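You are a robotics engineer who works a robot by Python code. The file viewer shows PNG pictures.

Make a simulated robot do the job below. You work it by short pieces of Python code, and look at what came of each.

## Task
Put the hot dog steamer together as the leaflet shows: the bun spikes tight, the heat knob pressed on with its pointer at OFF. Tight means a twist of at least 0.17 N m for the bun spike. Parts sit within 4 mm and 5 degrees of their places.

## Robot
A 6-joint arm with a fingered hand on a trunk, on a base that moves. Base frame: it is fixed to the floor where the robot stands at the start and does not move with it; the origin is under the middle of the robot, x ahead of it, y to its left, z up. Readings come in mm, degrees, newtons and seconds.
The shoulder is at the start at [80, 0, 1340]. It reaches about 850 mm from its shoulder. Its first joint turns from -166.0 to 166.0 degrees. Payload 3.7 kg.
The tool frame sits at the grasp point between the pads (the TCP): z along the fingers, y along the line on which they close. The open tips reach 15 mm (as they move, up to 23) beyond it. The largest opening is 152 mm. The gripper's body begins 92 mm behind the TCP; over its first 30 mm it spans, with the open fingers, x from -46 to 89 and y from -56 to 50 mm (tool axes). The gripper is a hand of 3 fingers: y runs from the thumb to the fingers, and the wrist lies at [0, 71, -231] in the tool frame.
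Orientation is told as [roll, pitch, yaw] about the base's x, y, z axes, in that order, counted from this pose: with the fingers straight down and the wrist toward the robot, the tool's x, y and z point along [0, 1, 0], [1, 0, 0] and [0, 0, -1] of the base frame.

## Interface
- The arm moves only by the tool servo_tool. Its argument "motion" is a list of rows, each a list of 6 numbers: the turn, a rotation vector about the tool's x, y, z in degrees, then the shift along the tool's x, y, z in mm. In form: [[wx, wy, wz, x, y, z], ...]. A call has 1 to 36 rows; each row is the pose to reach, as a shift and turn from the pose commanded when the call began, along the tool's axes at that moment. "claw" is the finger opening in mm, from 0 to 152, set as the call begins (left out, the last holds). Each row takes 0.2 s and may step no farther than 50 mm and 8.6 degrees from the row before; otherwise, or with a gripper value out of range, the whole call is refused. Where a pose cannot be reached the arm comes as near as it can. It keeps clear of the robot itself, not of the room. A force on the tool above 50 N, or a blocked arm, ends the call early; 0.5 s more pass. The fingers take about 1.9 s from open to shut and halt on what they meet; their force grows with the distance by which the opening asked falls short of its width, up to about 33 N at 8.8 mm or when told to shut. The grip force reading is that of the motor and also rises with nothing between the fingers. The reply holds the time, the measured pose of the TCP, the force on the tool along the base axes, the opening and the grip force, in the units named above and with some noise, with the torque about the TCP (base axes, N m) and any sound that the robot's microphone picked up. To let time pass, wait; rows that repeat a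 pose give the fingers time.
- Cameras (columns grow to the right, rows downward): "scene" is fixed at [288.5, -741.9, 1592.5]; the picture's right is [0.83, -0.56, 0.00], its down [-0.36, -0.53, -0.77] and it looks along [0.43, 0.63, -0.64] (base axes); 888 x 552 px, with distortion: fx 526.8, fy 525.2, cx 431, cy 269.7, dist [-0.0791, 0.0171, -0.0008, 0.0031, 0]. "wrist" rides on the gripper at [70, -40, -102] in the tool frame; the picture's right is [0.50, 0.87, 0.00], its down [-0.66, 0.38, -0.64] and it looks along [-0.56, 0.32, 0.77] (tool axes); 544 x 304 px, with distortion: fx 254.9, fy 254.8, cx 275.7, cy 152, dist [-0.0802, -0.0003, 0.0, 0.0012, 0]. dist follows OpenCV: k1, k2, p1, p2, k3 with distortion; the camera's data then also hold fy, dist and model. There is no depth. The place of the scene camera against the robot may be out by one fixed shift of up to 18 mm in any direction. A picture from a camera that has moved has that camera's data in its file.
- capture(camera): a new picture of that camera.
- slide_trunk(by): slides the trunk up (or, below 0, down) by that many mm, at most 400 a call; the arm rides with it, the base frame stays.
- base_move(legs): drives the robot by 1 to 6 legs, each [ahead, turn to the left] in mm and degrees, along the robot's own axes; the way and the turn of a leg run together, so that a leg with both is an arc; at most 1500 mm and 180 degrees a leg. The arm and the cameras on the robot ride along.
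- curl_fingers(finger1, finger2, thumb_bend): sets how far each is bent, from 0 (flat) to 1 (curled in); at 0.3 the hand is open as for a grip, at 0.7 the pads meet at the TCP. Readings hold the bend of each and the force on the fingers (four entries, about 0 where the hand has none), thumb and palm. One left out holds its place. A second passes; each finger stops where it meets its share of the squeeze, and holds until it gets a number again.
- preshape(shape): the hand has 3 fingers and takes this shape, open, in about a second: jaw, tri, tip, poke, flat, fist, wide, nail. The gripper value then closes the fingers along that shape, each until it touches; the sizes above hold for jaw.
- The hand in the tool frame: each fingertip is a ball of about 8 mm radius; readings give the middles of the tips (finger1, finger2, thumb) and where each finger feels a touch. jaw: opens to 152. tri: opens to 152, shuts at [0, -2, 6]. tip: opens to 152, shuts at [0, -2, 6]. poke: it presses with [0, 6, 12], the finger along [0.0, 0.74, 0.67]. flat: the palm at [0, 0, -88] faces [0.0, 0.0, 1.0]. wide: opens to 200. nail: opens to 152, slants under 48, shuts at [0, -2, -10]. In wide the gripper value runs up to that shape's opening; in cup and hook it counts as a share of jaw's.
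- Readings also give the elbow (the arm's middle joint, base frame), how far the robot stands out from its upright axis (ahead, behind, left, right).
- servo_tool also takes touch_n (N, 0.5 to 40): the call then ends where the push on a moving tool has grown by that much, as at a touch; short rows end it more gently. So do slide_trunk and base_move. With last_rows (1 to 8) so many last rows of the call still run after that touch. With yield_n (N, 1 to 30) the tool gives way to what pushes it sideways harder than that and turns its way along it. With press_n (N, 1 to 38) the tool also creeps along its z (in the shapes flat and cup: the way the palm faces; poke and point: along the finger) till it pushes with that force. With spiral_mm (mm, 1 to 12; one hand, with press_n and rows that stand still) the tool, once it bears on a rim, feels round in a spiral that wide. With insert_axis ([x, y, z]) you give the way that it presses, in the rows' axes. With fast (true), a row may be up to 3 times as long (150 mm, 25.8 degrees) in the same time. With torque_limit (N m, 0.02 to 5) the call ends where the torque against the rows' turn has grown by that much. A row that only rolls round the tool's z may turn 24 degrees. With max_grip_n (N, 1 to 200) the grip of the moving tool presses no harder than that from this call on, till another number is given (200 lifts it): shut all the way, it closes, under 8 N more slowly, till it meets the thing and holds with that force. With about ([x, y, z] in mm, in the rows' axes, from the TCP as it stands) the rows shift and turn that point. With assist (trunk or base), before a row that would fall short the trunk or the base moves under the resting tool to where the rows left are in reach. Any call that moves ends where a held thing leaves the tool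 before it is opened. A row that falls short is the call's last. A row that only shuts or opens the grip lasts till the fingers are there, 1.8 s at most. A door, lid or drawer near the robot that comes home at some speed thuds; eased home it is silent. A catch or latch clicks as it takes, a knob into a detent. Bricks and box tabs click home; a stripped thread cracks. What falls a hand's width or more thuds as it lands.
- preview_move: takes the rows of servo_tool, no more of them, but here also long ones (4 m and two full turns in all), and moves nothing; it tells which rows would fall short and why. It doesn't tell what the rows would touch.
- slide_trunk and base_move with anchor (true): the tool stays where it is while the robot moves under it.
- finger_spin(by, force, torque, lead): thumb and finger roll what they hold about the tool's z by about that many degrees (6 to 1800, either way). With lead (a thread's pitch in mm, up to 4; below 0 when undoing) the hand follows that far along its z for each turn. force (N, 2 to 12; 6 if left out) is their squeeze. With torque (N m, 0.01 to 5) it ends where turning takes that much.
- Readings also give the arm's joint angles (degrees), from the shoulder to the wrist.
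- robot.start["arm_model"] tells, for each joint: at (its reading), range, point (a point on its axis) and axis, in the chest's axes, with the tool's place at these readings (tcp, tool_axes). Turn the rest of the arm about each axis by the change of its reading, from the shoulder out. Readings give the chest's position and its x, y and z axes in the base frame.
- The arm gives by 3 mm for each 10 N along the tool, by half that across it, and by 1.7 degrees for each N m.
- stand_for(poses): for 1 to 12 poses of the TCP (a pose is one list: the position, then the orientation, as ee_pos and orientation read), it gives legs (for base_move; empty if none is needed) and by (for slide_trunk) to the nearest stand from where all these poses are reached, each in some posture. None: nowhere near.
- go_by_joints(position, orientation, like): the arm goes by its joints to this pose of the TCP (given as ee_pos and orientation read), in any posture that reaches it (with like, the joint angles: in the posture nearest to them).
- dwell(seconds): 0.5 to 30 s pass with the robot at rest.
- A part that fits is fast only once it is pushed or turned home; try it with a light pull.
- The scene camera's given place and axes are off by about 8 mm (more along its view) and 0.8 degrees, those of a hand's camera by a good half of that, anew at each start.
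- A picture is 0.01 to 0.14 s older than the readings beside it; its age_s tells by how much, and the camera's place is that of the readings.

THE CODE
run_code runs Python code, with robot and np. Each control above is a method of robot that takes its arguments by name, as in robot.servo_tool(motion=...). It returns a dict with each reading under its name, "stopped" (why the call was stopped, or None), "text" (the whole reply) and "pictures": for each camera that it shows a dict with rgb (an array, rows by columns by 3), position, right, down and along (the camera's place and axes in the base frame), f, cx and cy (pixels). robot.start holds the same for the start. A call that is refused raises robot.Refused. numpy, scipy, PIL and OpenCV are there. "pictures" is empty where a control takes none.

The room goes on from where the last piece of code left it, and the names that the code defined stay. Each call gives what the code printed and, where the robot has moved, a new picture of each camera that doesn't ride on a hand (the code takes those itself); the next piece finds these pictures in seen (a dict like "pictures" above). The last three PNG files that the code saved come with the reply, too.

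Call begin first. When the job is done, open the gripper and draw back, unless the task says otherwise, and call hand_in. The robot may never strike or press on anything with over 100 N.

Request:
begin()

```text
The code runs in /workdir/runs/start0.
t: 0.0
ee_pos: [398.2, -447.8, 986.9]
orientation: [0.1, 0.0, -0.1]
wrist_force: [-0.5, 0.0, -0.5]
wrist_torque: [0.01, 0.0, 0.0]
finger_gap: 152.1
grasp_force: 0.1
shape: jaw
bend: [0.3, 0.3, 0.3]
finger forces: [0.0, 0.0, 0.0, 0.0, 0.1, 0.1]
fingertips: [[73.2, 42.0, 5.2], [-72.4, 42.1, 6.2], [-0.8, -84.0, 5.1]]
joint angles: [49.1, 69.2, 0.0, 21.1, -32.5, -115.2, -56.7]
elbow: [295.9, -250.1, 1252.8]
trunk travel left (down, up): [-700.0, 140.0]
robot x, y, heading: [5.0, 2.0, 0.3]
stands out: [530.0, 268.0, 304.0, 534.0]
chest position: [-0.2, 1.2, 1339.7]
chest axes: [[1.0, 0.0, 0.0], [0.0, 1.0, 0.0002], [0.0, -0.0002, 1.0]]
at 0 s; pictures: scene
```

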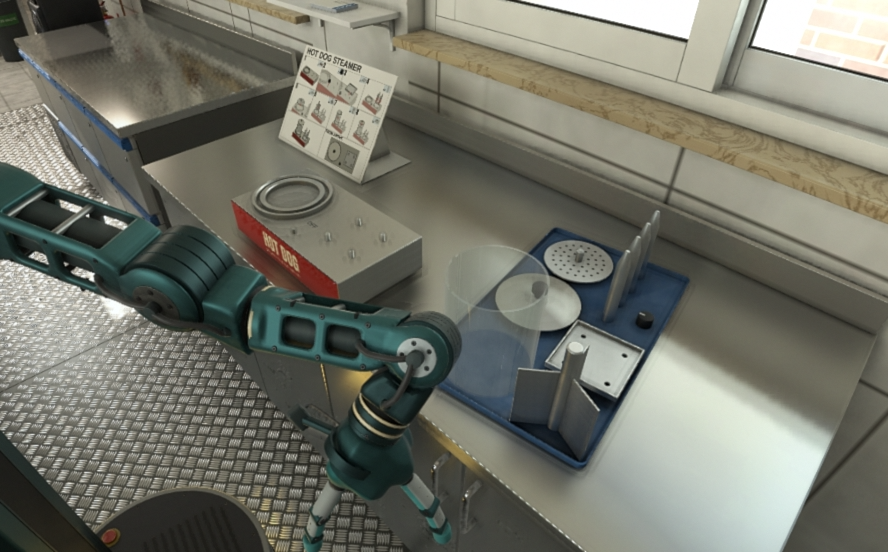

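```python
import cv2, time, json
from PIL import Image
print({k:v for k,v in robot.start.items() if k not in('pictures','text')})
for k,p in robot.start['pictures'].items(): print(k,{a:b for a,b in p.items() if a!='rgb'})
r=robot.capture(camera='wrist')
print(r.keys())
for k,p in r['pictures'].items(): print(k,{a:b for a,b in p.items() if a!='rgb'})
Image.fromarray(r['pictures']['wrist']['rgb']).save('w.png')
im=robot.start['pictures']['scene']['rgb']
Image.fromarray(im[30:200,260:430]).resize((1020,1020),Image.LANCZOS).save('a.png')
Image.fromarray(im[190:490,420:720]).resize((1050,1050),Image.LANCZOS).save('b.png')
```

```text
{'stopped': None, 't': 0.0, 'ee_pos': [398.2, -447.8, 986.9], 'orientation': [0.1, 0.0, -0.1], 'wrist_force': [-0.5, 0.0, -0.5], 'wrist_torque': [0.01, 0.0, 0.0], 'finger_gap': 152.1, 'grasp_force': 0.1, 'shape': 'jaw', 'bend': [0.3, 0.3, 0.3], 'finger forces': [0.0, 0.0, 0.0, 0.0, 0.1, 0.1], 'fingertips': [[73.2, 42.0, 5.2], [-72.4, 42.1, 6.2], [-0.8, -84.0, 5.1]], 'joint angles': [49.1, 69.2, 0.0, 21.1, -32.5, -115.2, -56.7], 'elbow': [295.9, -250.1, 1252.8], 'trunk travel left (down, up)': [-700.0, 140.0], 'robot x, y, heading': [5.0, 2.0, 0.3], 'stands out': [530.0, 268.0, 304.0, 534.0], 'chest position': [-0.2, 1.2, 1339.7], 'chest axes': [[1.0, 0.0, 0.0], [0.0, 1.0, 0.0002], [0.0, -0.0002, 1.0]], 'arm_model': {'at': [49.13, 69.23, 0.0, 21.13, -32.49, -115.17, -56.67], 'range': [[-164.0, 164.0], [-66.0, 124.0], [0.0, 0.0], [2.0, 147.0], [-164.0, 164.0], [-115.0, 55.0], [-172.0, 172.0]], 'point': [[80.0, 0.2, 98.3], [80.0, 0.2, 0.1], [142.6, -72.2, -36.2], [296.9, -250.5, -88.2], [351.8, -314.0, -122.7], [468.3, -448.6, -121.6], [423.3, -448.6, -175.2]], 'axis': [[0.0, -0.0002, -1.0], [-0.7562, -0.6543, 0.0001], [0.0, 0.0, 0.0], [-0.7562, -0.6543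, 0.0001], [0.6543, -0.7562, 0.0063], [-0.6401, -0.5493, 0.5372], [-0.6428, -0.0002, -0.7661]], 'slides': [False, False, False, False, False, False, False], 'tcp': [397.6, -448.7, -352.1], 'tool_axes': [[0.0, 1.0, -0.0002], [1.0, 0.0, 0.0], [0.0, -0.0002, -1.0]]}}
scene {'position': array([ 288.5, -741.9, 1592.5]), 'right': array([ 0.8265, -0.5629,  0.    ]), 'down': array([-0.3622, -0.5317, -0.7656]), 'along': array([ 0.431 ,  0.6328, -0.6433]), 'f': 526.8, 'cx': 431.0, 'cy': 269.7, 'fy': 525.2, 'dist': array([-0.0791,  0.0171, -0.0008,  0.0031,  0.    ]), 'model': 'radial', 'age_s': 0.083}
wrist {'position': array([ 357.3, -380.1, 1090.3]), 'right': array([ 8.657e-01,  5.005e-01, -6.000e-04]), 'down': array([ 0.3836, -0.6626,  0.6433]), 'along': array([ 0.3216, -0.5572, -0.7657]), 'f': 254.9, 'cx': 275.7, 'cy': 152.0, 'fy': 254.8, 'dist': array([-0.0802, -0.0003,  0.    ,  0.0012,  0.    ]), 'model': 'radial', 'age_s': 0.043}
dict_keys(['stopped', 'text', 'taken', 'pictures'])
wrist {'position': array([ 357.3, -380.1, 1090.3]), 'right': array([ 8.657e-01,  5.005e-01, -6.000e-04]), 'down': array([ 0.3836, -0.6626,  0.6433]), 'along': array([ 0.3216, -0.5572, -0.7657]), 'f': 254.9, 'cx': 275.7, 'cy': 152.0, 'fy': 254.8, 'dist': array([-0.0802, -0.0003,  0.    ,  0.0012,  0.    ]), 'model': 'radial', 'age_s': 0.043}
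at 0 s; pictures: w.png, a.png, b.png
```

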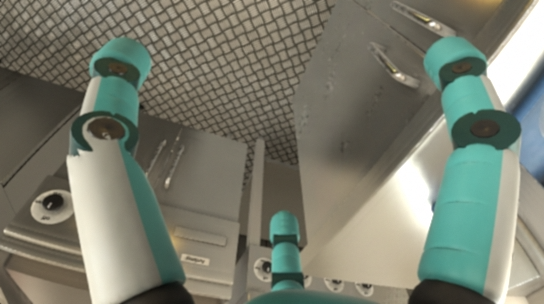

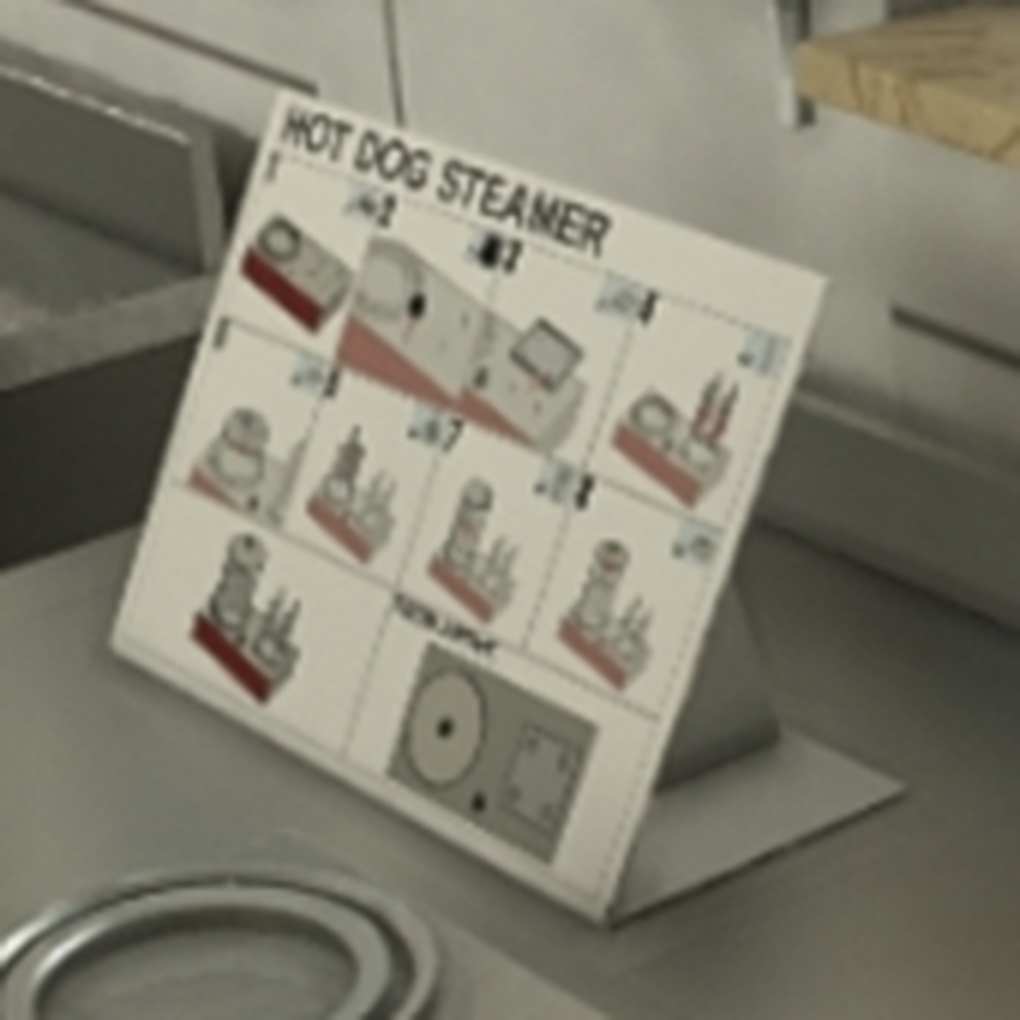

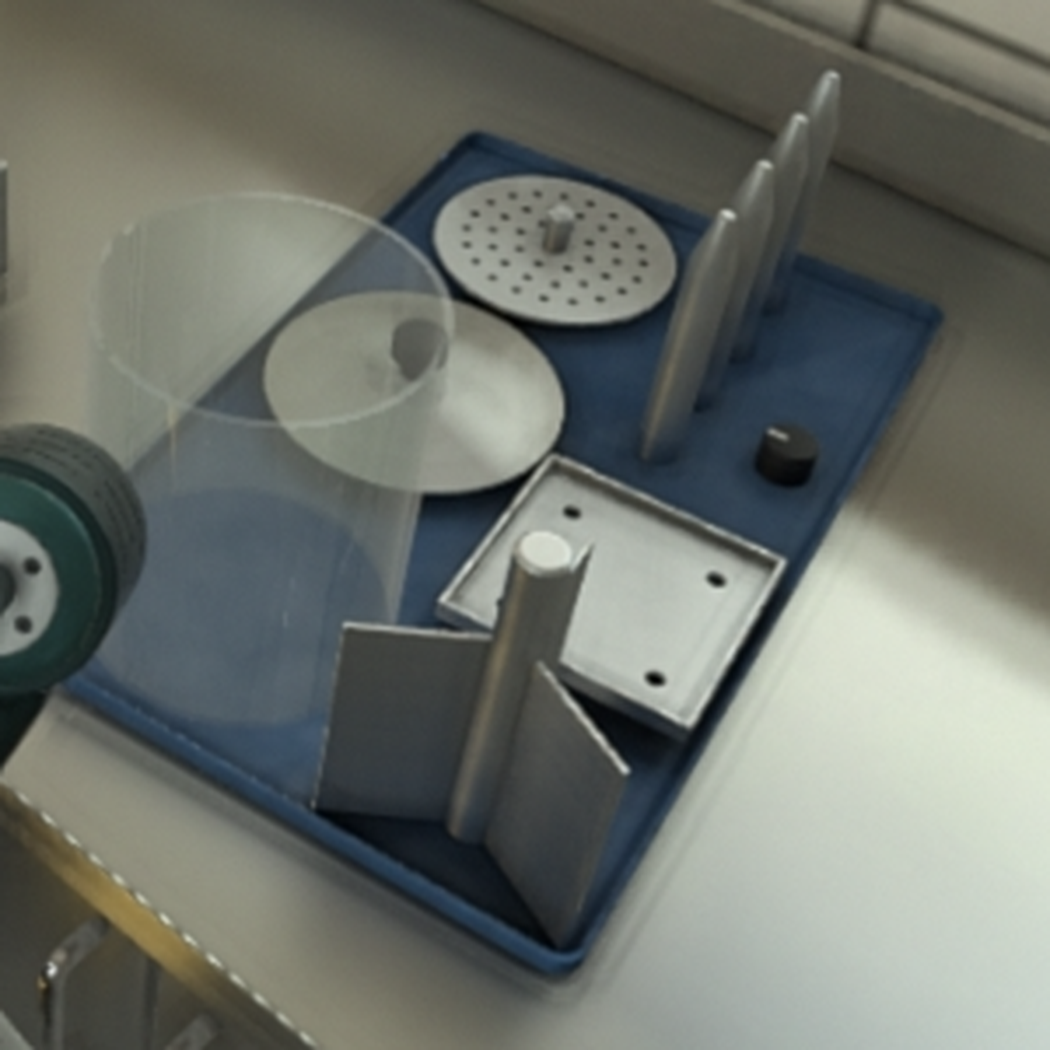

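```python
from scipy.spatial.transform import Rotation as Rot, Slerp
np.set_printoptions(precision=1,suppress=True,linewidth=150)
R0=np.array([[0,1,0],[1,0,0],[0,0,-1]],float).T
def ori2R(o): return Rot.from_euler('xyz',o,degrees=True).as_matrix()@R0
def R2ori(R): return Rot.from_matrix(R@R0.T).as_euler('xyz',degrees=True)
def K(p): return np.array([[p['f'],0,p['cx']],[0,p['fy'],p['cy']],[0,0,1]])
def CR(p):
    M=np.array([p['right'],p['down'],p['along']]).T
    u,s,vt=np.linalg.svd(M); return u@vt
def ray(p,uv):
    n=cv2.undistortPointsIter(np.array(uv,float).reshape(-1,1,2),K(p),np.array(p['dist']),None,None,(3,50,1e-9)).reshape(-1,2)
    d=np.c_[n,np.ones(len(n))]@CR(p).T
    d/=np.linalg.norm(d,axis=1)[:,None]
    return d if np.ndim(uv)>1 else d[0]
def onz(p,uv,z):
    d=ray(p,uv); o=np.array(p['position'])
    t=(z-o[2])/d[...,2]
    return o+d*np.asarray(t)[...,None]
def proj(p,X):
    X=np.array(X,float); c=(X.reshape(-1,3)-p['position'])@CR(p)
    uv=cv2.projectPoints(c.reshape(-1,1,3),np.zeros(3),np.zeros(3),K(p),np.array(p['dist']))[0].reshape(-1,2)
    return uv if X.ndim>1 else uv[0]
def tri(obs):
    A=np.zeros((3,3));b=np.zeros(3)
    for p,uv in obs:
        d=ray(p,uv);M=np.eye(3)-np.outer(d,d);A+=M;b+=M@p['position']
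    X=np.linalg.solve(A,b)
    return X,[float(np.round(np.linalg.norm(proj(p,X)-uv),1)) for p,uv in obs]
S0=robot.start['pictures']['scene']
for z in (850,900,950):
    print(z)
    for n,uv in dict(cfl=(143,167),cfront=(480,472),backR=(886,333),trayNR=(582,467),trayFR=(689,279),trayFL=(555,228),baseFR=(362,302),baseBR=(422,266),leafL=(279,138),leafR=(361,183),knob=(644,324),glass=(492,363),div=(554,428),drip=(594,360)).items():
        print('  ',n,onz(S0,uv,z))
print(robot.start['text'])
Image.fromarray(im[160:320,220:440]).resize((1100,800),Image.LANCZOS).save('a.png')
```

```text
850
   cfl [345.2 862.8 850. ]
   cfront [ 577.9 -448.2  850. ]
   backR [1424.  -686.3  850. ]
   trayNR [ 711.3 -530.8  850. ]
   trayFR [1231.7 -353.8  850. ]
   trayFL [1123.4  -50.5  850. ]
   baseFR [611.1 -17.2 850. ]
   baseBR [776.7  10.2 850. ]
   leafL [753.2 800.6 850. ]
   leafR [835.7 402.7 850. ]
   knob [1038.3 -385.5  850. ]
   glass [ 728.7 -291.8  850. ]
   div [ 724.9 -455.4  850. ]
   drip [ 887.1 -392.5  850. ]
900
   cfl [341.4 754.7 900. ]
   cfront [ 558.4 -468.   900. ]
   backR [1347.5 -690.1  900. ]
   trayNR [ 682.8 -545.   900. ]
   trayFR [1168.2 -379.9  900. ]
   trayFL [1067.2  -97.1  900. ]
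   baseFR [589.4 -66.  900. ]
   baseBR [743.8 -40.5 900. ]
   leafL [721.9 696.8 900. ]
   leafR [798.9 325.6 900. ]
   knob [ 987.8 -409.5  900. ]
   glass [ 699.1 -322.1  900. ]
   div [ 695.5 -474.7  900. ]
   drip [ 846.8 -416.1  900. ]
950
   cfl [337.6 646.7 950. ]
   cfront [ 538.9 -487.7  950. ]
   backR [1271.1 -693.8  950. ]
   trayNR [ 654.3 -559.2  950. ]
   trayFR [1104.6 -406.1  950. ]
   trayFL [1010.9 -143.6  950. ]
   baseFR [ 567.7 -114.8  950. ]
   baseBR [710.9 -91.1 950. ]
   leafL [690.6 592.9 950. ]
   leafR [762.  248.5 950. ]
   knob [ 937.3 -433.5  950. ]
   glass [ 669.4 -352.4  950. ]
   div [ 666.2 -494.   950. ]
   drip [ 806.5 -439.6  950. ]
t: 0.0
ee_pos: [398.2, -447.8, 986.9]
orientation: [0.1, 0.0, -0.1]
wrist_force: [-0.5, 0.0, -0.5]
wrist_torque: [0.01, 0.0, 0.0]
finger_gap: 152.1
grasp_force: 0.1
shape: jaw
bend: [0.3, 0.3, 0.3]
finger forces: [0.0, 0.0, 0.0, 0.0, 0.1, 0.1]
fingertips: [[73.2, 42.0, 5.2], [-72.4, 42.1, 6.2], [-0.8, -84.0, 5.1]]
joint angles: [49.1, 69.2, 0.0, 21.1, -32.5, -115.2, -56.7]
elbow: [295.9, -250.1, 1252.8]
trunk travel left (down, up): [-700.0, 140.0]
robot x, y, heading: [5.0, 2.0, 0.3]
stands out: [530.0, 268.0, 304.0, 534.0]
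chest position: [-0.2, 1.2, 1339.7]
chest axes: [[1.0, 0.0, 0.0], [0.0, 1.0, 0.0002], [0.0, -0.0002, 1.0]]
at 0 s; pictures: a.png
```

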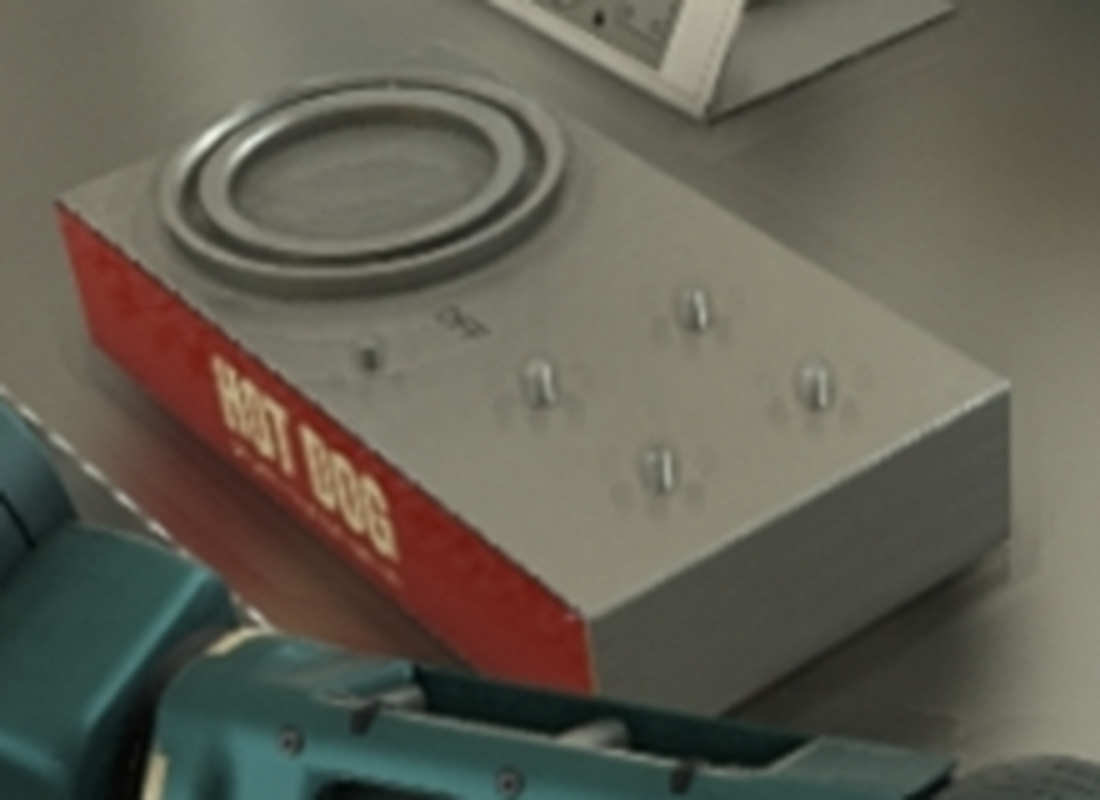

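```python
from scipy.optimize import least_squares
AM=robot.start['arm_model']
def fk(q):
    Rm=np.eye(3);t=np.zeros(3);pts=[]
    for i in range(7):
        a=np.array(AM['axis'][i]);p=np.array(AM['point'][i])
        pts.append(Rm@p+t)
        if np.linalg.norm(a)<.5: continue
        Ri=Rot.from_rotvec(a/np.linalg.norm(a)*np.radians(q[i]-AM['at'][i])).as_matrix()
        t=Rm@(p-Ri@p)+t;Rm=Rm@Ri
    return Rm@np.array(AM['tcp'])+t,Rm@np.array(AM['tool_axes']).T,pts
L=dict(robot.start)
LOG=[]
def upd(r):
    global L
    if 'ee_pos' in r: L=r
    return r
def P(): return np.array(L['ee_pos'],float)
def RR(): return ori2R(L['orientation'])
def st(r=None):
    r=r or L
    print('t',r['t'],'pos',r['ee_pos'],'ori',r['orientation'],'F',r['wrist_force'],'T',r['wrist_torque'],'gap',r['finger_gap'],'g',r['grasp_force'],'q',r['joint angles'],'STOP:' ,r['stopped'])
    ex=[l for l in r['text'].split('\n') if not any(l.startswith(k) for k in ('t:','ee_pos','orientation','wrist_force','wrist_torque','finger_gap','grasp_force','shape','bend','finger forces','fingertips','joint angles','elbow','trunk travel','robot x','stands out','chest '))]
    if ex: print('   ',ex)
idx=[0,1,3,4,5,6]
lo=np.array([AM['range'][i][0] for i in idx]);hi=np.array([AM['range'][i][1] for i in idx])
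def ik(pos,R,q0=None,chest=None,cax=None):
    chest=np.array(L['chest position'] if chest is None else chest);C=np.array(L['chest axes'] if cax is None else cax).T
    pc=C.T@(np.array(pos)-chest);Rc=C.T@R
    q0=np.array(L['joint angles'] if q0 is None else q0,float)
    def f(x):
        q=np.zeros(7);q[idx]=x;p,Rm,_=fk(q)
        return np.r_[p-pc,Rot.from_matrix(Rm@Rc.T).as_rotvec()*300]
    s=least_squares(f,np.clip(q0[idx],lo+.1,hi-.1),bounds=(lo,hi))
    q=np.zeros(7);q[idx]=s.x
    return q,np.linalg.norm(s.fun)
def iks(pos,R,n=12,**k):
    out=[];rs=np.random.RandomState(0)
    for i in range(n):
        q0=np.zeros(7);q0[idx]=rs.uniform(lo,hi)
        q,e=ik(pos,R,q0,**k)
        if e<1 and not any(np.abs(q-o).max()<2 for o in out): out.append(q)
    return out
for k in range(7): print(AM['point'][k],AM['axis'][k],AM['range'][k])
r=upd(robot.slide_trunk(by=135));st()
print(L['text'])
```

```text
[80.0, 0.2, 98.3] [0.0, -0.0002, -1.0] [-164.0, 164.0]
[80.0, 0.2, 0.1] [-0.7562, -0.6543, 0.0001] [-66.0, 124.0]
[142.6, -72.2, -36.2] [0.0, 0.0, 0.0] [0.0, 0.0]
[296.9, -250.5, -88.2] [-0.7562, -0.6543, 0.0001] [2.0, 147.0]
[351.8, -314.0, -122.7] [0.6543, -0.7562, 0.0063] [-164.0, 164.0]
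[468.3, -448.6, -121.6] [-0.6401, -0.5493, 0.5372] [-115.0, 55.0]
[423.3, -448.6, -175.2] [-0.6428, -0.0002, -0.7661] [-172.0, 172.0]
t 2.1 pos [396.9, -448.5, 1122.5] ori [0.1, 0.0, -0.1] F [-1.3, 0.3, -0.6] T [0.02, -0.01, -0.04] gap 152.1 g 0.0 q [49.1, 69.0, 0.0, 21.5, -32.5, -115.4, -56.8] STOP: None
t: 2.1
ee_pos: [396.9, -448.5, 1122.5]
orientation: [0.1, 0.0, -0.1]
wrist_force: [-1.3, 0.3, -0.6]
wrist_torque: [0.02, -0.01, -0.04]
finger_gap: 152.1
grasp_force: 0.0
shape: jaw
bend: [0.3, 0.3, 0.3]
finger forces: [0.0, 0.0, 0.0, 0.0, 0.0, 0.0]
fingertips: [[73.2, 42.0, 5.2], [-72.4, 42.1, 6.2], [-0.8, -84.0, 5.1]]
joint angles: [49.1, 69.0, 0.0, 21.5, -32.5, -115.4, -56.8]
elbow: [297.7, -249.3, 1385.6]
trunk travel left (down, up): [-835.0, 5.0]
robot x, y, heading: [5.0, 2.0, 0.3]
stands out: [530.0, 268.0, 304.0, 534.0]
chest position: [0.5, -0.4, 1474.2]
chest axes: [[1.0, 0.0, 0.0], [0.0, 1.0, 0.0001], [0.0, -0.0001, 1.0]]
at 2 s; pictures: scene
```

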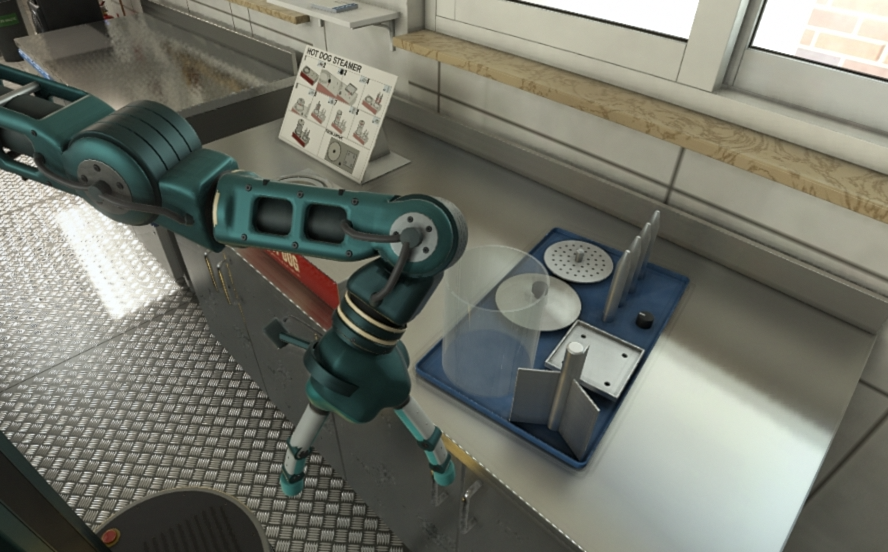

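```python
W0=robot.start['pictures']['wrist']
Rt0=ori2R(robot.start['orientation'])
CAMP=np.array([70,-40,-102.]);CAMR=Rt0.T@CR(W0)
print(Rt0.T@(W0['position']-robot.start['ee_pos']));print(np.round(CAMR,3).tolist())
def campose(eye,target,roll):
    a=np.array(target,float)-eye;a/=np.linalg.norm(a)
    rt=np.cross(a,[0,0,1.]) if abs(a[2])<.999 else np.array([0,-1.,0]);rt/=np.linalg.norm(rt);dn=np.cross(a,rt)
    C=np.array([rt,dn,a]).T@Rot.from_euler('z',roll,degrees=True).as_matrix()
    R=C@CAMR.T
    return np.array(eye)-R@CAMP,R
for roll in range(0,360,30):
    p,R=campose(np.array([500,400,1180.]),[790,520,1030],roll)
    print(roll,p,R2ori(R),iks(p,R,8))
```

```text
[  67.8  -41.  -103.3]
[[0.502, -0.661, -0.558], [0.865, 0.385, 0.323], [0.002, -0.644, 0.765]]
0 [ 609.8  445.9 1127.7] [106.7  29.1 -59.3] []
30 [ 610.5  443.9 1127.3] [108.1  56.1 -71.5] []
60 [ 610.6  442.1 1126.1] [  74.7   81.3 -116.7] []
90 [ 610.1  441.1 1124.3] [-32.7  66.8 124.5] []
120 [ 609.1  441.1 1122.4] [-35.9  39.9 108.7] []
150 [ 607.9  442.1 1120.9] [-31.1  13.2  97.7] []
180 [ 606.9  443.8 1120.3] [-21.3 -12.   84.6] []
210 [ 606.2  445.8 1120.6] [ -3.4 -33.5  64.3] []
240 [ 606.1  447.5 1121.8] [ 28.4 -45.3  30.6] [array([-31.4,  68.9,   0. ,  13.5,  21.6, -81.1, -21.8])]
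270 [ 606.6  448.5 1123.6] [ 64.7 -39.9  -7.6] [array([-26.4,  50.6,   0. ,  38.4,  47.9, -80.5, -14.9])]
300 [ 607.6  448.6 1125.5] [ 87.7 -21.3 -32.8] [array([-25.9,  42.5,   0. ,  36. ,  78.2, -66.8, -21.4])]
330 [ 608.8  447.6 1127. ] [100.1   2.8 -48. ] []
at 2 s; pictures: none, as the robot has not moved
```

```python
def rows_to(pos,R,step=40,astep=7,p0=None,Rc=None,nmin=1):
    p0=P() if p0 is None else p0;Rc=RR() if Rc is None else Rc
    d=Rc.T@(np.array(pos,float)-p0);w=Rot.from_matrix(Rc.T@R).as_rotvec(degrees=True)
    n=int(max(nmin,np.ceil(np.linalg.norm(d)/step),np.ceil(np.linalg.norm(w)/astep)))
    return [np.r_[w*k/n,d*k/n].tolist() for k in range(1,n+1)]
def move(pos=None,R=None,step=35,astep=6,check=True,quiet=False,hold=0,**k):
    pos=P() if pos is None else np.array(pos,float)
    R=RR() if R is None else (ori2R(R) if np.ndim(R)==1 else R)
    while True:
        rows=rows_to(pos,R,step,astep)
        more=len(rows)>36-hold
        rows=rows[:36-hold]
        if check:
            pv=robot.preview_move(motion=rows)
            if not pvok(pv):
                print('PREVIEW:',pv['text']);raise RuntimeError('falls short')
        if not more: rows=rows+[rows[-1]]*hold
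        r=upd(robot.servo_tool(motion=rows,**k))
        if r['stopped'] or not more: break
    if not quiet or r['stopped']: st(r)
    return r
p,R=campose(np.array([400,0,1300.]),[700,0,900],270)
print(p,R2ori(R),iks(p,R))
pv=robot.preview_move(motion=rows_to(p,R));print(pv)
pv=robot.preview_move(motion=rows_to([1200,0,1200],R));print(pv)
```

```text
[ 477.7    4.1 1195.8] [ 50.7 -15.1 -23.5] []
{'stopped': None, 'text': 'would fall short: row 1, 2, 3, 4, 5, 6, 7, 8, 9, 10, 11, 12 (row 1: joint 5 at its end (1 is at the shoulder); short by 36.0 mm and 4.0 degrees; no clear posture reaches the last pose from here; it does with the base 200.0 mm ahead and 0.0 to the left and the trunk moved by -300.0; with assist the robot looks for a place from which the rows are in reach)\nfingertips at the last pose, as now bent (base frame): [[522.0, 40.0, 1257.0], [513.0, -56.0, 1148.0], [406.0, 40.0, 1169.0]]', 'would fall short': 'row 1, 2, 3, 4, 5, 6, 7, 8, 9, 10, 11, 12 (row 1: joint 5 at its end (1 is at the shoulder); short by 36.0 mm and 4.0 degrees; no clear posture reaches the last pose from here; it does with the base 200.0 mm ahead and 0.0 to the left and the trunk moved by -300.0; with assist the robot looks for a place from which the rows are in reach)', 'fingertips at the last pose, as now bent (base frame)': [[522.0, 40.0, 1257.0], [513.0, -56.0, 1148.0], [406.0, 40.0, 1169.0]], 'pictures': {}}
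{'stopped': None, 'text': 'would fall short: row 1, 2, 3, 4, 5, 6, 7, 8, 9, 10, 11, 12, 13, 14, 15, 16, 17, 18, 19, 20, 21, 22, 23, 24 (row 1: the arm is stretched; short by 29.0 mm and 2.0 degrees; no clear posture reaches the last pose from here; with assist the robot looks for a place from which the rows are in reach)\nfingertips at the last pose, as now bent (base frame): [[1245.0, 37.0, 1261.0], [1235.0, -59.0, 1152.0], [1128.0, 37.0, 1173.0]]', 'would fall short': 'row 1, 2, 3, 4, 5, 6, 7, 8, 9, 10, 11, 12, 13, 14, 15, 16, 17, 18, 19, 20, 21, 22, 23, 24 (row 1: the arm is stretched; short by 29.0 mm and 2.0 degrees; no clear posture reaches the last pose from here; with assist the robot looks for a place from which the rows are in reach)', 'fingertips at the last pose, as now bent (base frame)': [[1245.0, 37.0, 1261.0], [1235.0, -59.0, 1152.0], [1128.0, 37.0, 1173.0]], 'pictures': {}}
at 2 s; pictures: scene
```

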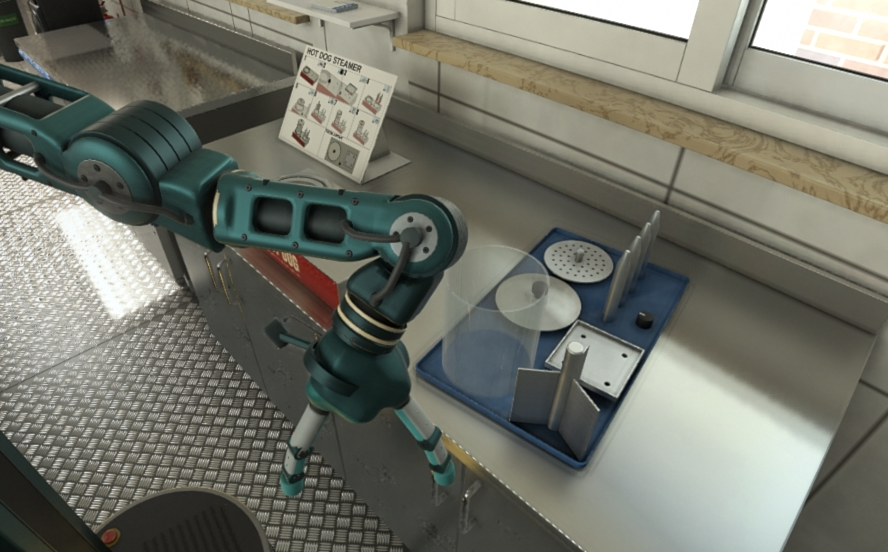

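```python
# analytic-ish IK
def pvok(pv): return pv.get('would fall short') in (None,'none','no row','') or 'row' not in str(pv.get('would fall short')) or str(pv.get('would fall short')).startswith('no')
print(robot.preview_move(motion=[[0,0,0,0,0,5]]))
q=np.array([0,90,0,0,0,0,0.]);p,Rm,pts=fk(q);print(p,R2ori(Rm),np.array(pts))
q=np.array([0,0,0,0,0,0,0.]);p,Rm,pts=fk(q);print(p,R2ori(Rm),np.array(pts))
t0=time.time()
I3=np.eye(3)
for dz in (-150,-250,-350,-450,-550):
    print('dz',dz)
    for rr in (250,350,450,550,650):
        s=''
        for yaw in range(-180,180,30):
            ok=False
            for q0 in ([0,70,0,60,0,-80,0],[0,70,0,60,60,-60,100],[0,70,0,60,-60,-60,-100],[0,70,0,60,150,30,0],[0,70,0,60,-150,30,0]):
                q,e=ik([80+rr,0,dz],ori2R([0,0,yaw]),q0,chest=[0,0,0],cax=I3)
                if e<1: ok=True;break
            s+=(' %4d'%yaw if ok else '    .')
        print('  r',rr,s)
print(time.time()-t0)
```

```text
{'stopped': None, 'text': 'every row is in reach\nfingertips at the last pose, as now bent (base frame): [[440.0, -376.0, 1111.0], [440.0, -522.0, 1111.0], [314.0, -449.0, 1111.0]]', 'every row is in reach': '', 'fingertips at the last pose, as now bent (base frame)': [[440.0, -376.0, 1111.0], [440.0, -522.0, 1111.0], [314.0, -449.0, 1111.0]], 'pictures': {}}
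[905.    0.1  94. ] [-180.  -50.  180.] [[ 80.    0.2  98.3]
 [ 80.    0.2   0.1]
 [182.3   0.2   0.1]
 [421.3   0.2  35. ]
 [505.    0.1   0. ]
 [683.    0.2  -0. ]
 [753.    0.2  -0. ]]
[ 173.8   -0.  -824.9] [ -0. -40.   0.] [[  80.     0.2   98.3]
 [  80.     0.2    0.1]
 [  80.     0.1 -102.3]
 [ 114.9    0.1 -341.2]
 [  79.9    0.1 -424.9]
 [  79.9    0.1 -602.9]
 [  79.8    0.1 -672.9]]
dz -150
  r 250     .    .    .    .    .    .    .    .    .    .    .    .
  r 350     .    .    .    .    .    .    .    .    .    .    .    .
  r 450     .    .    .    .    .    .    .    .    .    .    .    .
  r 550     . -150    .    .    .    .    .    .    .    .    .  150
  r 650     . -150    .    .    .    .    .    .    .    .    .  150
dz -250
  r 250     .    .    .    .    .    .    .    .    .    .    .    .
  r 350     .    .    .    .    .    .    .    .    .    .    .    .
  r 450     .    .    .    .    .    .    .    .    .    .    .    .
  r 550     . -150 -120    .    .    .    .    .    .    .  120  150
  r 650     . -150    .    .    .    .    .    .    .    .    .  150
dz -350
  r 250     .    .    .    .    .    .    .    .    .    .    .    .
  r 350     . -150    .    .    .    .    .    .    .    .    .  150
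  r 450     . -150 -120    .    .    .    .    .    .    .  120  150
  r 550     . -150 -120  -90    .    .    .    .    .   90  120  150
  r 650     . -150    .    .    .    .    .    .    .    .    .  150
dz -450
  r 250     . -150 -120    .    .    .    .    .    .    .  120  150
  r 350     . -150 -120    .    .    .    .    .    .    .  120  150
  r 450     . -150 -120  -90    .    .    .    .    .   90  120  150
  r 550     . -150 -120  -90    .    .    .    .    .   90  120  150
  r 650     .    .    .    .    .    .    .    .    .    .    .    .
dz -550
  r 250     . -150 -120  -90    .    .    .    .    .   90  120  150
  r 350     . -150 -120  -90    .    .    .    .    .   90  120  150
  r 450     . -150 -120  -90  -60  -30    .   30   60   90  120  150
  r 550     . -150    .    .    .    .    .    .    .    .    .  150
  r 650     .    .    .    .    .    .    .    .    .    .    .    .
157.20376253128052
at 2 s; pictures: scene
```

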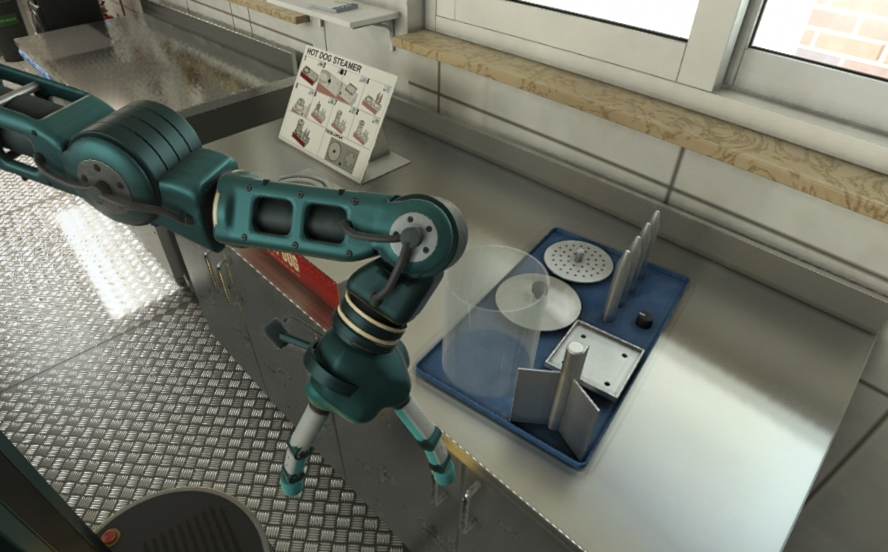

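```python
def Rx(a): a=np.radians(a);c,s=np.cos(a),np.sin(a);return np.array([[1,0,0],[0,c,-s],[0,s,c]])
def Ry(a): a=np.radians(a);c,s=np.cos(a),np.sin(a);return np.array([[c,0,s],[0,1,0],[-s,0,c]])
def Rz(a): a=np.radians(a);c,s=np.cos(a),np.sin(a);return np.array([[c,-s,0],[s,c,0],[0,0,1]])
_p,RTOOL,_=fk(np.array([0,90,0,0,0,0,0.]))
WT=np.array([0,70.7,-230.5])
L1=np.hypot(341.3,35);A1=np.degrees(np.arctan2(35,341.3));L2=np.hypot(261.7,35);A2=np.degrees(np.arctan2(-35,261.7))
QLO=np.array([-164,-66,0,2,-164,-115,-172.]);QHI=np.array([164,124,0,147,164,55,172.])
def chest_now():
    c=np.array(L['chest position']);a=L['chest axes'][0];return (c[0],c[1],c[2],np.degrees(np.arctan2(a[1],a[0])))
def aik(pos,R,ch=None):
    """returns list of (margin,q)"""
    ch=chest_now() if ch is None else ch
    C=Rz(ch[3]);w=C.T@(np.array(pos)+R@WT-np.array(ch[:3]))-[80,0,0];Rc=C.T@R
    az=np.degrees(np.arctan2(w[1],w[0]));r=np.hypot(w[0],w[1]);D=np.hypot(r,w[2])
    c=(D*D-L1*L1-L2*L2)/(2*L1*L2)
    if abs(c)>1: return [(-50-(D-L1-L2),np.zeros(7))]
    out=[]
    for sg in (1,-1):
        e=sg*np.degrees(np.arccos(c));q4=e+A1-A2
        a1=np.degrees(np.arctan2(w[2],r))-np.degrees(np.arctan2(L2*np.sin(np.radians(e)),L1+L2*np.cos(np.radians(e))))
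        q2=a1-A1+90
        M=(Rz(az)@Ry(-(q2+q4-90))).T@Rc@RTOOL.T
        a,b,cc=Rot.from_matrix(M).as_euler('XYX',degrees=True)
        wr=lambda x:(x+180)%360-180
        for q5,q6,q7 in ((a,-b,cc),(wr(a+180),b,wr(cc+180))):
            q=np.array([-az,q2,0,q4,q5,q6,q7]);m=np.minimum(q-QLO,QHI-q)[idx].min()
            out.append((m,q))
    out.sort(key=lambda x:-x[0]);return out
print(aik(P(),RR()),L['joint angles'])
for dz in (-150,-250,-300,-350,-400,-450,-500,-550):
    print('dz',dz)
    for rr in (300,400,500,550,600,650):
        s=''
        for yaw in (0,30,45,60,75,90,105,120,135,150,160,170,180):
            m=aik([80+rr,0,dz],ori2R([0,0,yaw]),(0,0,0,0))[0][0]
            s+=(' %4d'%yaw if m>0 else '    .')
        print('  r',rr,s)
```

```text
[(np.float64(1.3965944835223079), array([  49.2,   77. ,    0. ,    3.4,  -30.4, -106.7,  -51.1])), (np.float64(-1.4249941752360087), array([  49.2,   68.2,    0. ,   23.5,  -32.8, -116.4,  -57.5])), (np.float64(-51.71213824453454), array([ 49.2,  77. ,   0. ,   3.4, 149.6, 106.7, 128.9])), (np.float64(-61.42499417523601), array([ 49.2,  68.2,   0. ,  23.5, 147.2, 116.4, 122.5]))] [49.1, 69.0, 0.0, 21.5, -32.5, -115.4, -56.8]
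dz -150
  r 300     .    .    .    .    .    .    .    .    .    .    .    .    .
  r 400     .    .    .    .    .    .    .    .    .    .    .    .    .
  r 500     .    .    .    .    .    .    .    .    .    .    .    .    .
  r 550     .    .    .    .    .    .    .    .  135  150  160    .    .
  r 600     .    .    .    .    .    .  105  120  135  150  160    .    .
  r 650     .    .    .    .    .    .    .    .    .  150  160  170    .
dz -250
  r 300     .    .    .    .    .    .    .    .    .    .    .    .    .
  r 400     .    .    .    .    .    .    .    .    .    .    .    .    .
  r 500     .    .    .    .    .    .    .    .  135  150  160    .    .
  r 550     .    .    .    .    .    .  105  120  135  150  160    .    .
  r 600     .    .    .    .    .   90  105  120  135  150  160  170    .
  r 650     .    .    .    .    .    .    .    .  135  150  160  170    .
dz -300
  r 300     .    .    .    .    .    .    .    .    .    .    .    .    .
  r 400     .    .    .    .    .    .    .    .    .    .    .    .    .
  r 500     .    .    .    .    .    .    .  120  135  150  160    .    .
  r 550     .    .    .    .    .   90  105  120  135  150  160  170    .
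  r 600     .    .    .    .    .    .  105  120  135  150  160  170    .
  r 650     .    .    .    .    .    .    .    .  135  150  160  170    .
dz -350
  r 300     .    .    .    .    .    .    .    .    .    .  160    .    .
  r 400     .    .    .    .    .    .    .    .  135  150  160    .    .
  r 500     .    .    .    .    .    .  105  120  135  150  160  170    .
  r 550     .    .    .    .   75   90  105  120  135  150  160  170    .
  r 600     .    .    .    .    .    .  105  120  135  150  160  170    .
  r 650     .    .    .    .    .    .    .    .    .  150  160  170    .
dz -400
  r 300     .    .    .    .    .    .    .    .  135  150  160  170    .
  r 400     .    .    .    .    .    .    .  120  135  150  160  170    .
  r 500     .    .    .    .    .   90  105  120  135  150  160  170    .
  r 550     .    .    .    .   75   90  105  120  135  150  160  170    .
  r 600     .    .    .    .    .    .    .  120  135  150  160  170    .
  r 650     .    .    .    .    .    .    .    .    .    .    .  170    .
dz -450
  r 300     .    .    .    .    .    .  105  120  135  150  160  170    .
  r 400     .    .    .    .    .    .  105  120  135  150  160  170    .
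  r 500     .    .    .    .   75   90  105  120  135  150  160  170    .
  r 550     .    .    .    .    .   90  105  120  135  150  160  170    .
  r 600     .    .    .    .    .    .    .    .  135  150  160  170    .
  r 650     .    .    .    .    .    .    .    .    .    .    .    .    .
dz -500
  r 300     .    .    .    .    .    .  105  120  135  150  160  170    .
  r 400     .    .    .    .    .   90  105  120  135  150  160  170    .
  r 500     .    .    .   60   75   90  105  120  135  150  160  170    .
  r 550     .    .    .    .    .    .  105  120  135  150  160  170    .
  r 600     .    .    .    .    .    .    .    .    .  150  160  170    .
  r 650     .    .    .    .    .    .    .    .    .    .    .    .    .
dz -550
  r 300     .    .    .    .    .   90  105  120  135  150  160  170    .
  r 400     .    .    .    .   75   90  105  120  135  150  160  170    .
  r 500     .    .    .    .    .   90  105  120  135  150  160  170    .
  r 550     .    .    .    .    .    .    .    .  135  150  160  170    .
  r 600     .    .    .    .    .    .    .    .    .    .    .    .    .
  r 650     .    .    .    .    .    .    .    .    .    .    .    .    .
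at 2 s; pictures: none, as the robot has not moved
```

```python
def fkw(q,ch=None):
    ch=chest_now() if ch is None else ch
    p,Rm,pts=fk(q);C=Rz(ch[3]);c=np.array(ch[:3])
    return C@p+c,C@Rm,[C@x+c for x in pts]
def jpath(qa,qb,n=6):
    for k in range(n+1):
        q=np.array(qa)+(np.array(qb)-np.array(qa))*k/n;p,Rm,pts=fkw(q);print('  tcp',p,'wrist',pts[5],'elbow',pts[3],'z',Rm[:,2].round(2).tolist())
def gj(pos,R,like=None):
    R=ori2R(R) if np.ndim(R)==1 else R
    like=aik(pos,R)[0][1] if like is None else like
    r=upd(robot.go_by_joints(position=[float(x) for x in pos],orientation=[float(x) for x in R2ori(R)],like=[float(x) for x in like]));st(r);return r
def gq(q):
    p,Rm,_=fkw(q);return gj(p,Rm,q)
PICS={}
def cap(name,cam='wrist',scale=2,rot=0,save=True):
    p=robot.capture(camera=cam)['pictures'][cam];p['tcp']=P();p['R']=RR();PICS[name]=p
    if save:
        a=Image.fromarray(p['rgb']);a=a.resize((int(a.width*scale),int(a.height*scale)),Image.LANCZOS)
        if rot: a=a.rotate(rot,expand=True)
        a.save(name+'.png')
    return p
qa=[45,30,0,90,20,-90,-30];qb=[-20,30,0,90,40,-90,-15]
jpath(L['joint angles'],qa);print();jpath(qa,qb)
```

```text
tcp [ 398.  -448.2 1121.5] wrist [ 468.9 -448.6 1351.9] elbow [ 297.3 -250.5 1384.7] z [-0.0, 0.0, -1.0]
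  tcp [ 446.9 -448.9 1097.7] wrist [ 467.3 -436.1 1337.6] elbow [ 292.1 -238.7 1347.8] z [0.21, -0.06, -0.98]
  tcp [ 493.2 -443.1 1087.2] wrist [ 461.3 -419.3 1325. ] elbow [ 283.9 -224.1 1312.5] z [0.42, -0.1, -0.9]
  tcp [ 533.9 -430.2 1090.1] wrist [ 451.1 -398.4 1314.3] elbow [ 272.8 -206.8 1279.3] z [0.6, -0.14, -0.79]
  tcp [ 566.4 -409.9 1106. ] wrist [ 436.6 -373.8 1305.9] elbow [ 258.7 -187.2 1248.6] z [0.76, -0.16, -0.63]
  tcp [ 588.4 -382.4 1133.5] wrist [ 417.9 -345.8 1300. ] elbow [ 241.9 -165.6 1220.8] z [0.88, -0.16, -0.45]
  tcp [ 598.1 -348.1 1170.7] wrist [ 395.2 -315.  1296.8] elbow [ 222.6 -142.3 1196.2] z [0.96, -0.16, -0.25]

  tcp [ 598.1 -348.1 1170.7] wrist [ 395.2 -315.  1296.8] elbow [ 222.6 -142.3 1196.2] z [0.96, -0.16, -0.25]
  tcp [ 657.5 -237.5 1176.8] wrist [ 448.8 -250.2 1296.8] elbow [ 246.7 -113.1 1196.2] z [0.97, 0.03, -0.22]
  tcp [ 693.4 -117.5 1183. ] wrist [ 489.2 -176.5 1296.8] elbow [ 265.   -79.8 1196.2] z [0.95, 0.23, -0.2]
  tcp [ 704.3    7.  1189.2] wrist [ 515.   -96.6 1296.8] elbow [ 276.6  -43.7 1196.2] z [0.89, 0.41, -0.17]
  tcp [ 690.1  130.9 1195.5] wrist [ 525.4  -13.2 1296.7] elbow [ 281.3   -6.1 1196.2] z [0.8, 0.58, -0.15]
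  tcp [ 651.4  249.1 1201.9] wrist [ 519.9   70.6 1296.7] elbow [ 278.8   31.7 1196.2] z [0.67, 0.73, -0.13]
  tcp [ 590.1  356.8 1208.3] wrist [ 498.7  152.  1296.7] elbow [ 269.3   68.4 1196.2] z [0.52, 0.85, -0.11]
at 2 s; pictures: none, as the robot has not moved
```

```python
qa=[52,50,0,85,-10,-105,-30];qb=[-22,50,0,85,30,-105,-15]
jpath(L['joint angles'],qa);print();jpath(qa,qb)
```

```text
tcp [ 398.  -448.2 1121.5] wrist [ 468.9 -448.6 1351.9] elbow [ 297.3 -250.5 1384.7] z [-0.0, 0.0, -1.0]
  tcp [ 427.1 -474.6 1130.8] wrist [ 462.8 -449.2 1367.9] elbow [ 291.6 -248.2 1366.5] z [0.15, -0.12, -0.98]
  tcp [ 452.6 -497.5 1148.7] wrist [ 453.4 -445.7 1384.1] elbow [ 285.4 -245.  1348.7] z [0.29, -0.24, -0.93]
  tcp [ 473.6 -515.7 1174.4] wrist [ 440.6 -437.8 1400.2] elbow [ 278.6 -241.  1331.2] z [0.41, -0.36, -0.84]
  tcp [ 489.4 -528.  1206.9] wrist [ 424.7 -425.8 1415.5] elbow [ 271.3 -236.1 1314.2] z [0.52, -0.46, -0.72]
  tcp [ 499.1 -533.6 1245. ] wrist [ 405.9 -409.6 1429.6] elbow [ 263.5 -230.5 1297.7] z [0.61, -0.54, -0.58]
  tcp [ 502.4 -531.6 1287.3] wrist [ 384.5 -389.3 1442.1] elbow [ 255.3 -224.  1281.7] z [0.68, -0.6, -0.42]

  tcp [ 502.4 -531.6 1287.3] wrist [ 384.5 -389.3 1442.1] elbow [ 255.3 -224.  1281.7] z [0.68, -0.6, -0.42]
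  tcp [ 621.6 -410.6 1290. ] wrist [ 460.6 -315.4 1442. ] elbow [ 299.  -181.5 1281.7] z [0.84, -0.38, -0.39]
  tcp [ 706.1 -263.5 1294.3] wrist [ 519.1 -226.9 1442. ] elbow [ 332.7 -130.6 1281.7] z [0.93, -0.11, -0.36]
  tcp [ 750.4 -100.5 1300.1] wrist [ 557.4 -128.  1442. ] elbow [ 354.7  -73.7 1281.7] z [0.93, 0.16, -0.33]
  tcp [ 752.1   67.4 1307.4] wrist [ 573.7  -23.2 1442. ] elbow [ 364.1  -13.5 1281.7] z [0.86, 0.43, -0.29]
  tcp [ 711.7  229.  1316.1] wrist [ 567.2   82.7 1442. ] elbow [ 360.4   47.4 1281.7] z [0.71, 0.66, -0.25]
  tcp [ 632.8  373.9 1326.2] wrist [ 538.3  184.7 1442. ] elbow [ 343.7  106.1 1281.7] z [0.5, 0.84, -0.21]
at 2 s; pictures: none, as the robot has not moved
```

```python
gq(qa);cap('v1')
gq([10,50,0,85,15,-108,-20]);cap('v2')
gq(qb);cap('v3')
```

```text
t 4.5 pos [502.6, -532.7, 1287.2] ori [-41.0, -57.0, 4.3] F [0.4, -0.9, -0.7] T [0.02, 0.01, 0.04] gap 152.1 g 0.1 q [52.0, 50.0, 0.0, 85.0, -10.0, -104.8, -29.9] STOP: None
t 6.5 pos [749.1, -23.2, 1295.9] ori [1.5, -69.8, 16.6] F [0.0, -1.3, 0.5] T [-0.02, 0.02, -0.02] gap 152.1 g 0.2 q [9.8, 50.0, 0.0, 85.0, 14.5, -107.8, -19.9] STOP: None
t 8.2 pos [631.7, 372.9, 1326.1] ori [43.9, -73.0, 14.1] F [0.0, 0.6, 0.1] T [0.02, 0.0, 0.01] gap 152.1 g 0.0 q [-22.0, 50.0, 0.0, 85.1, 29.8, -105.2, -15.1] STOP: None
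at 8 s; pictures: scene, v1.png, v2.png, v3.png
```

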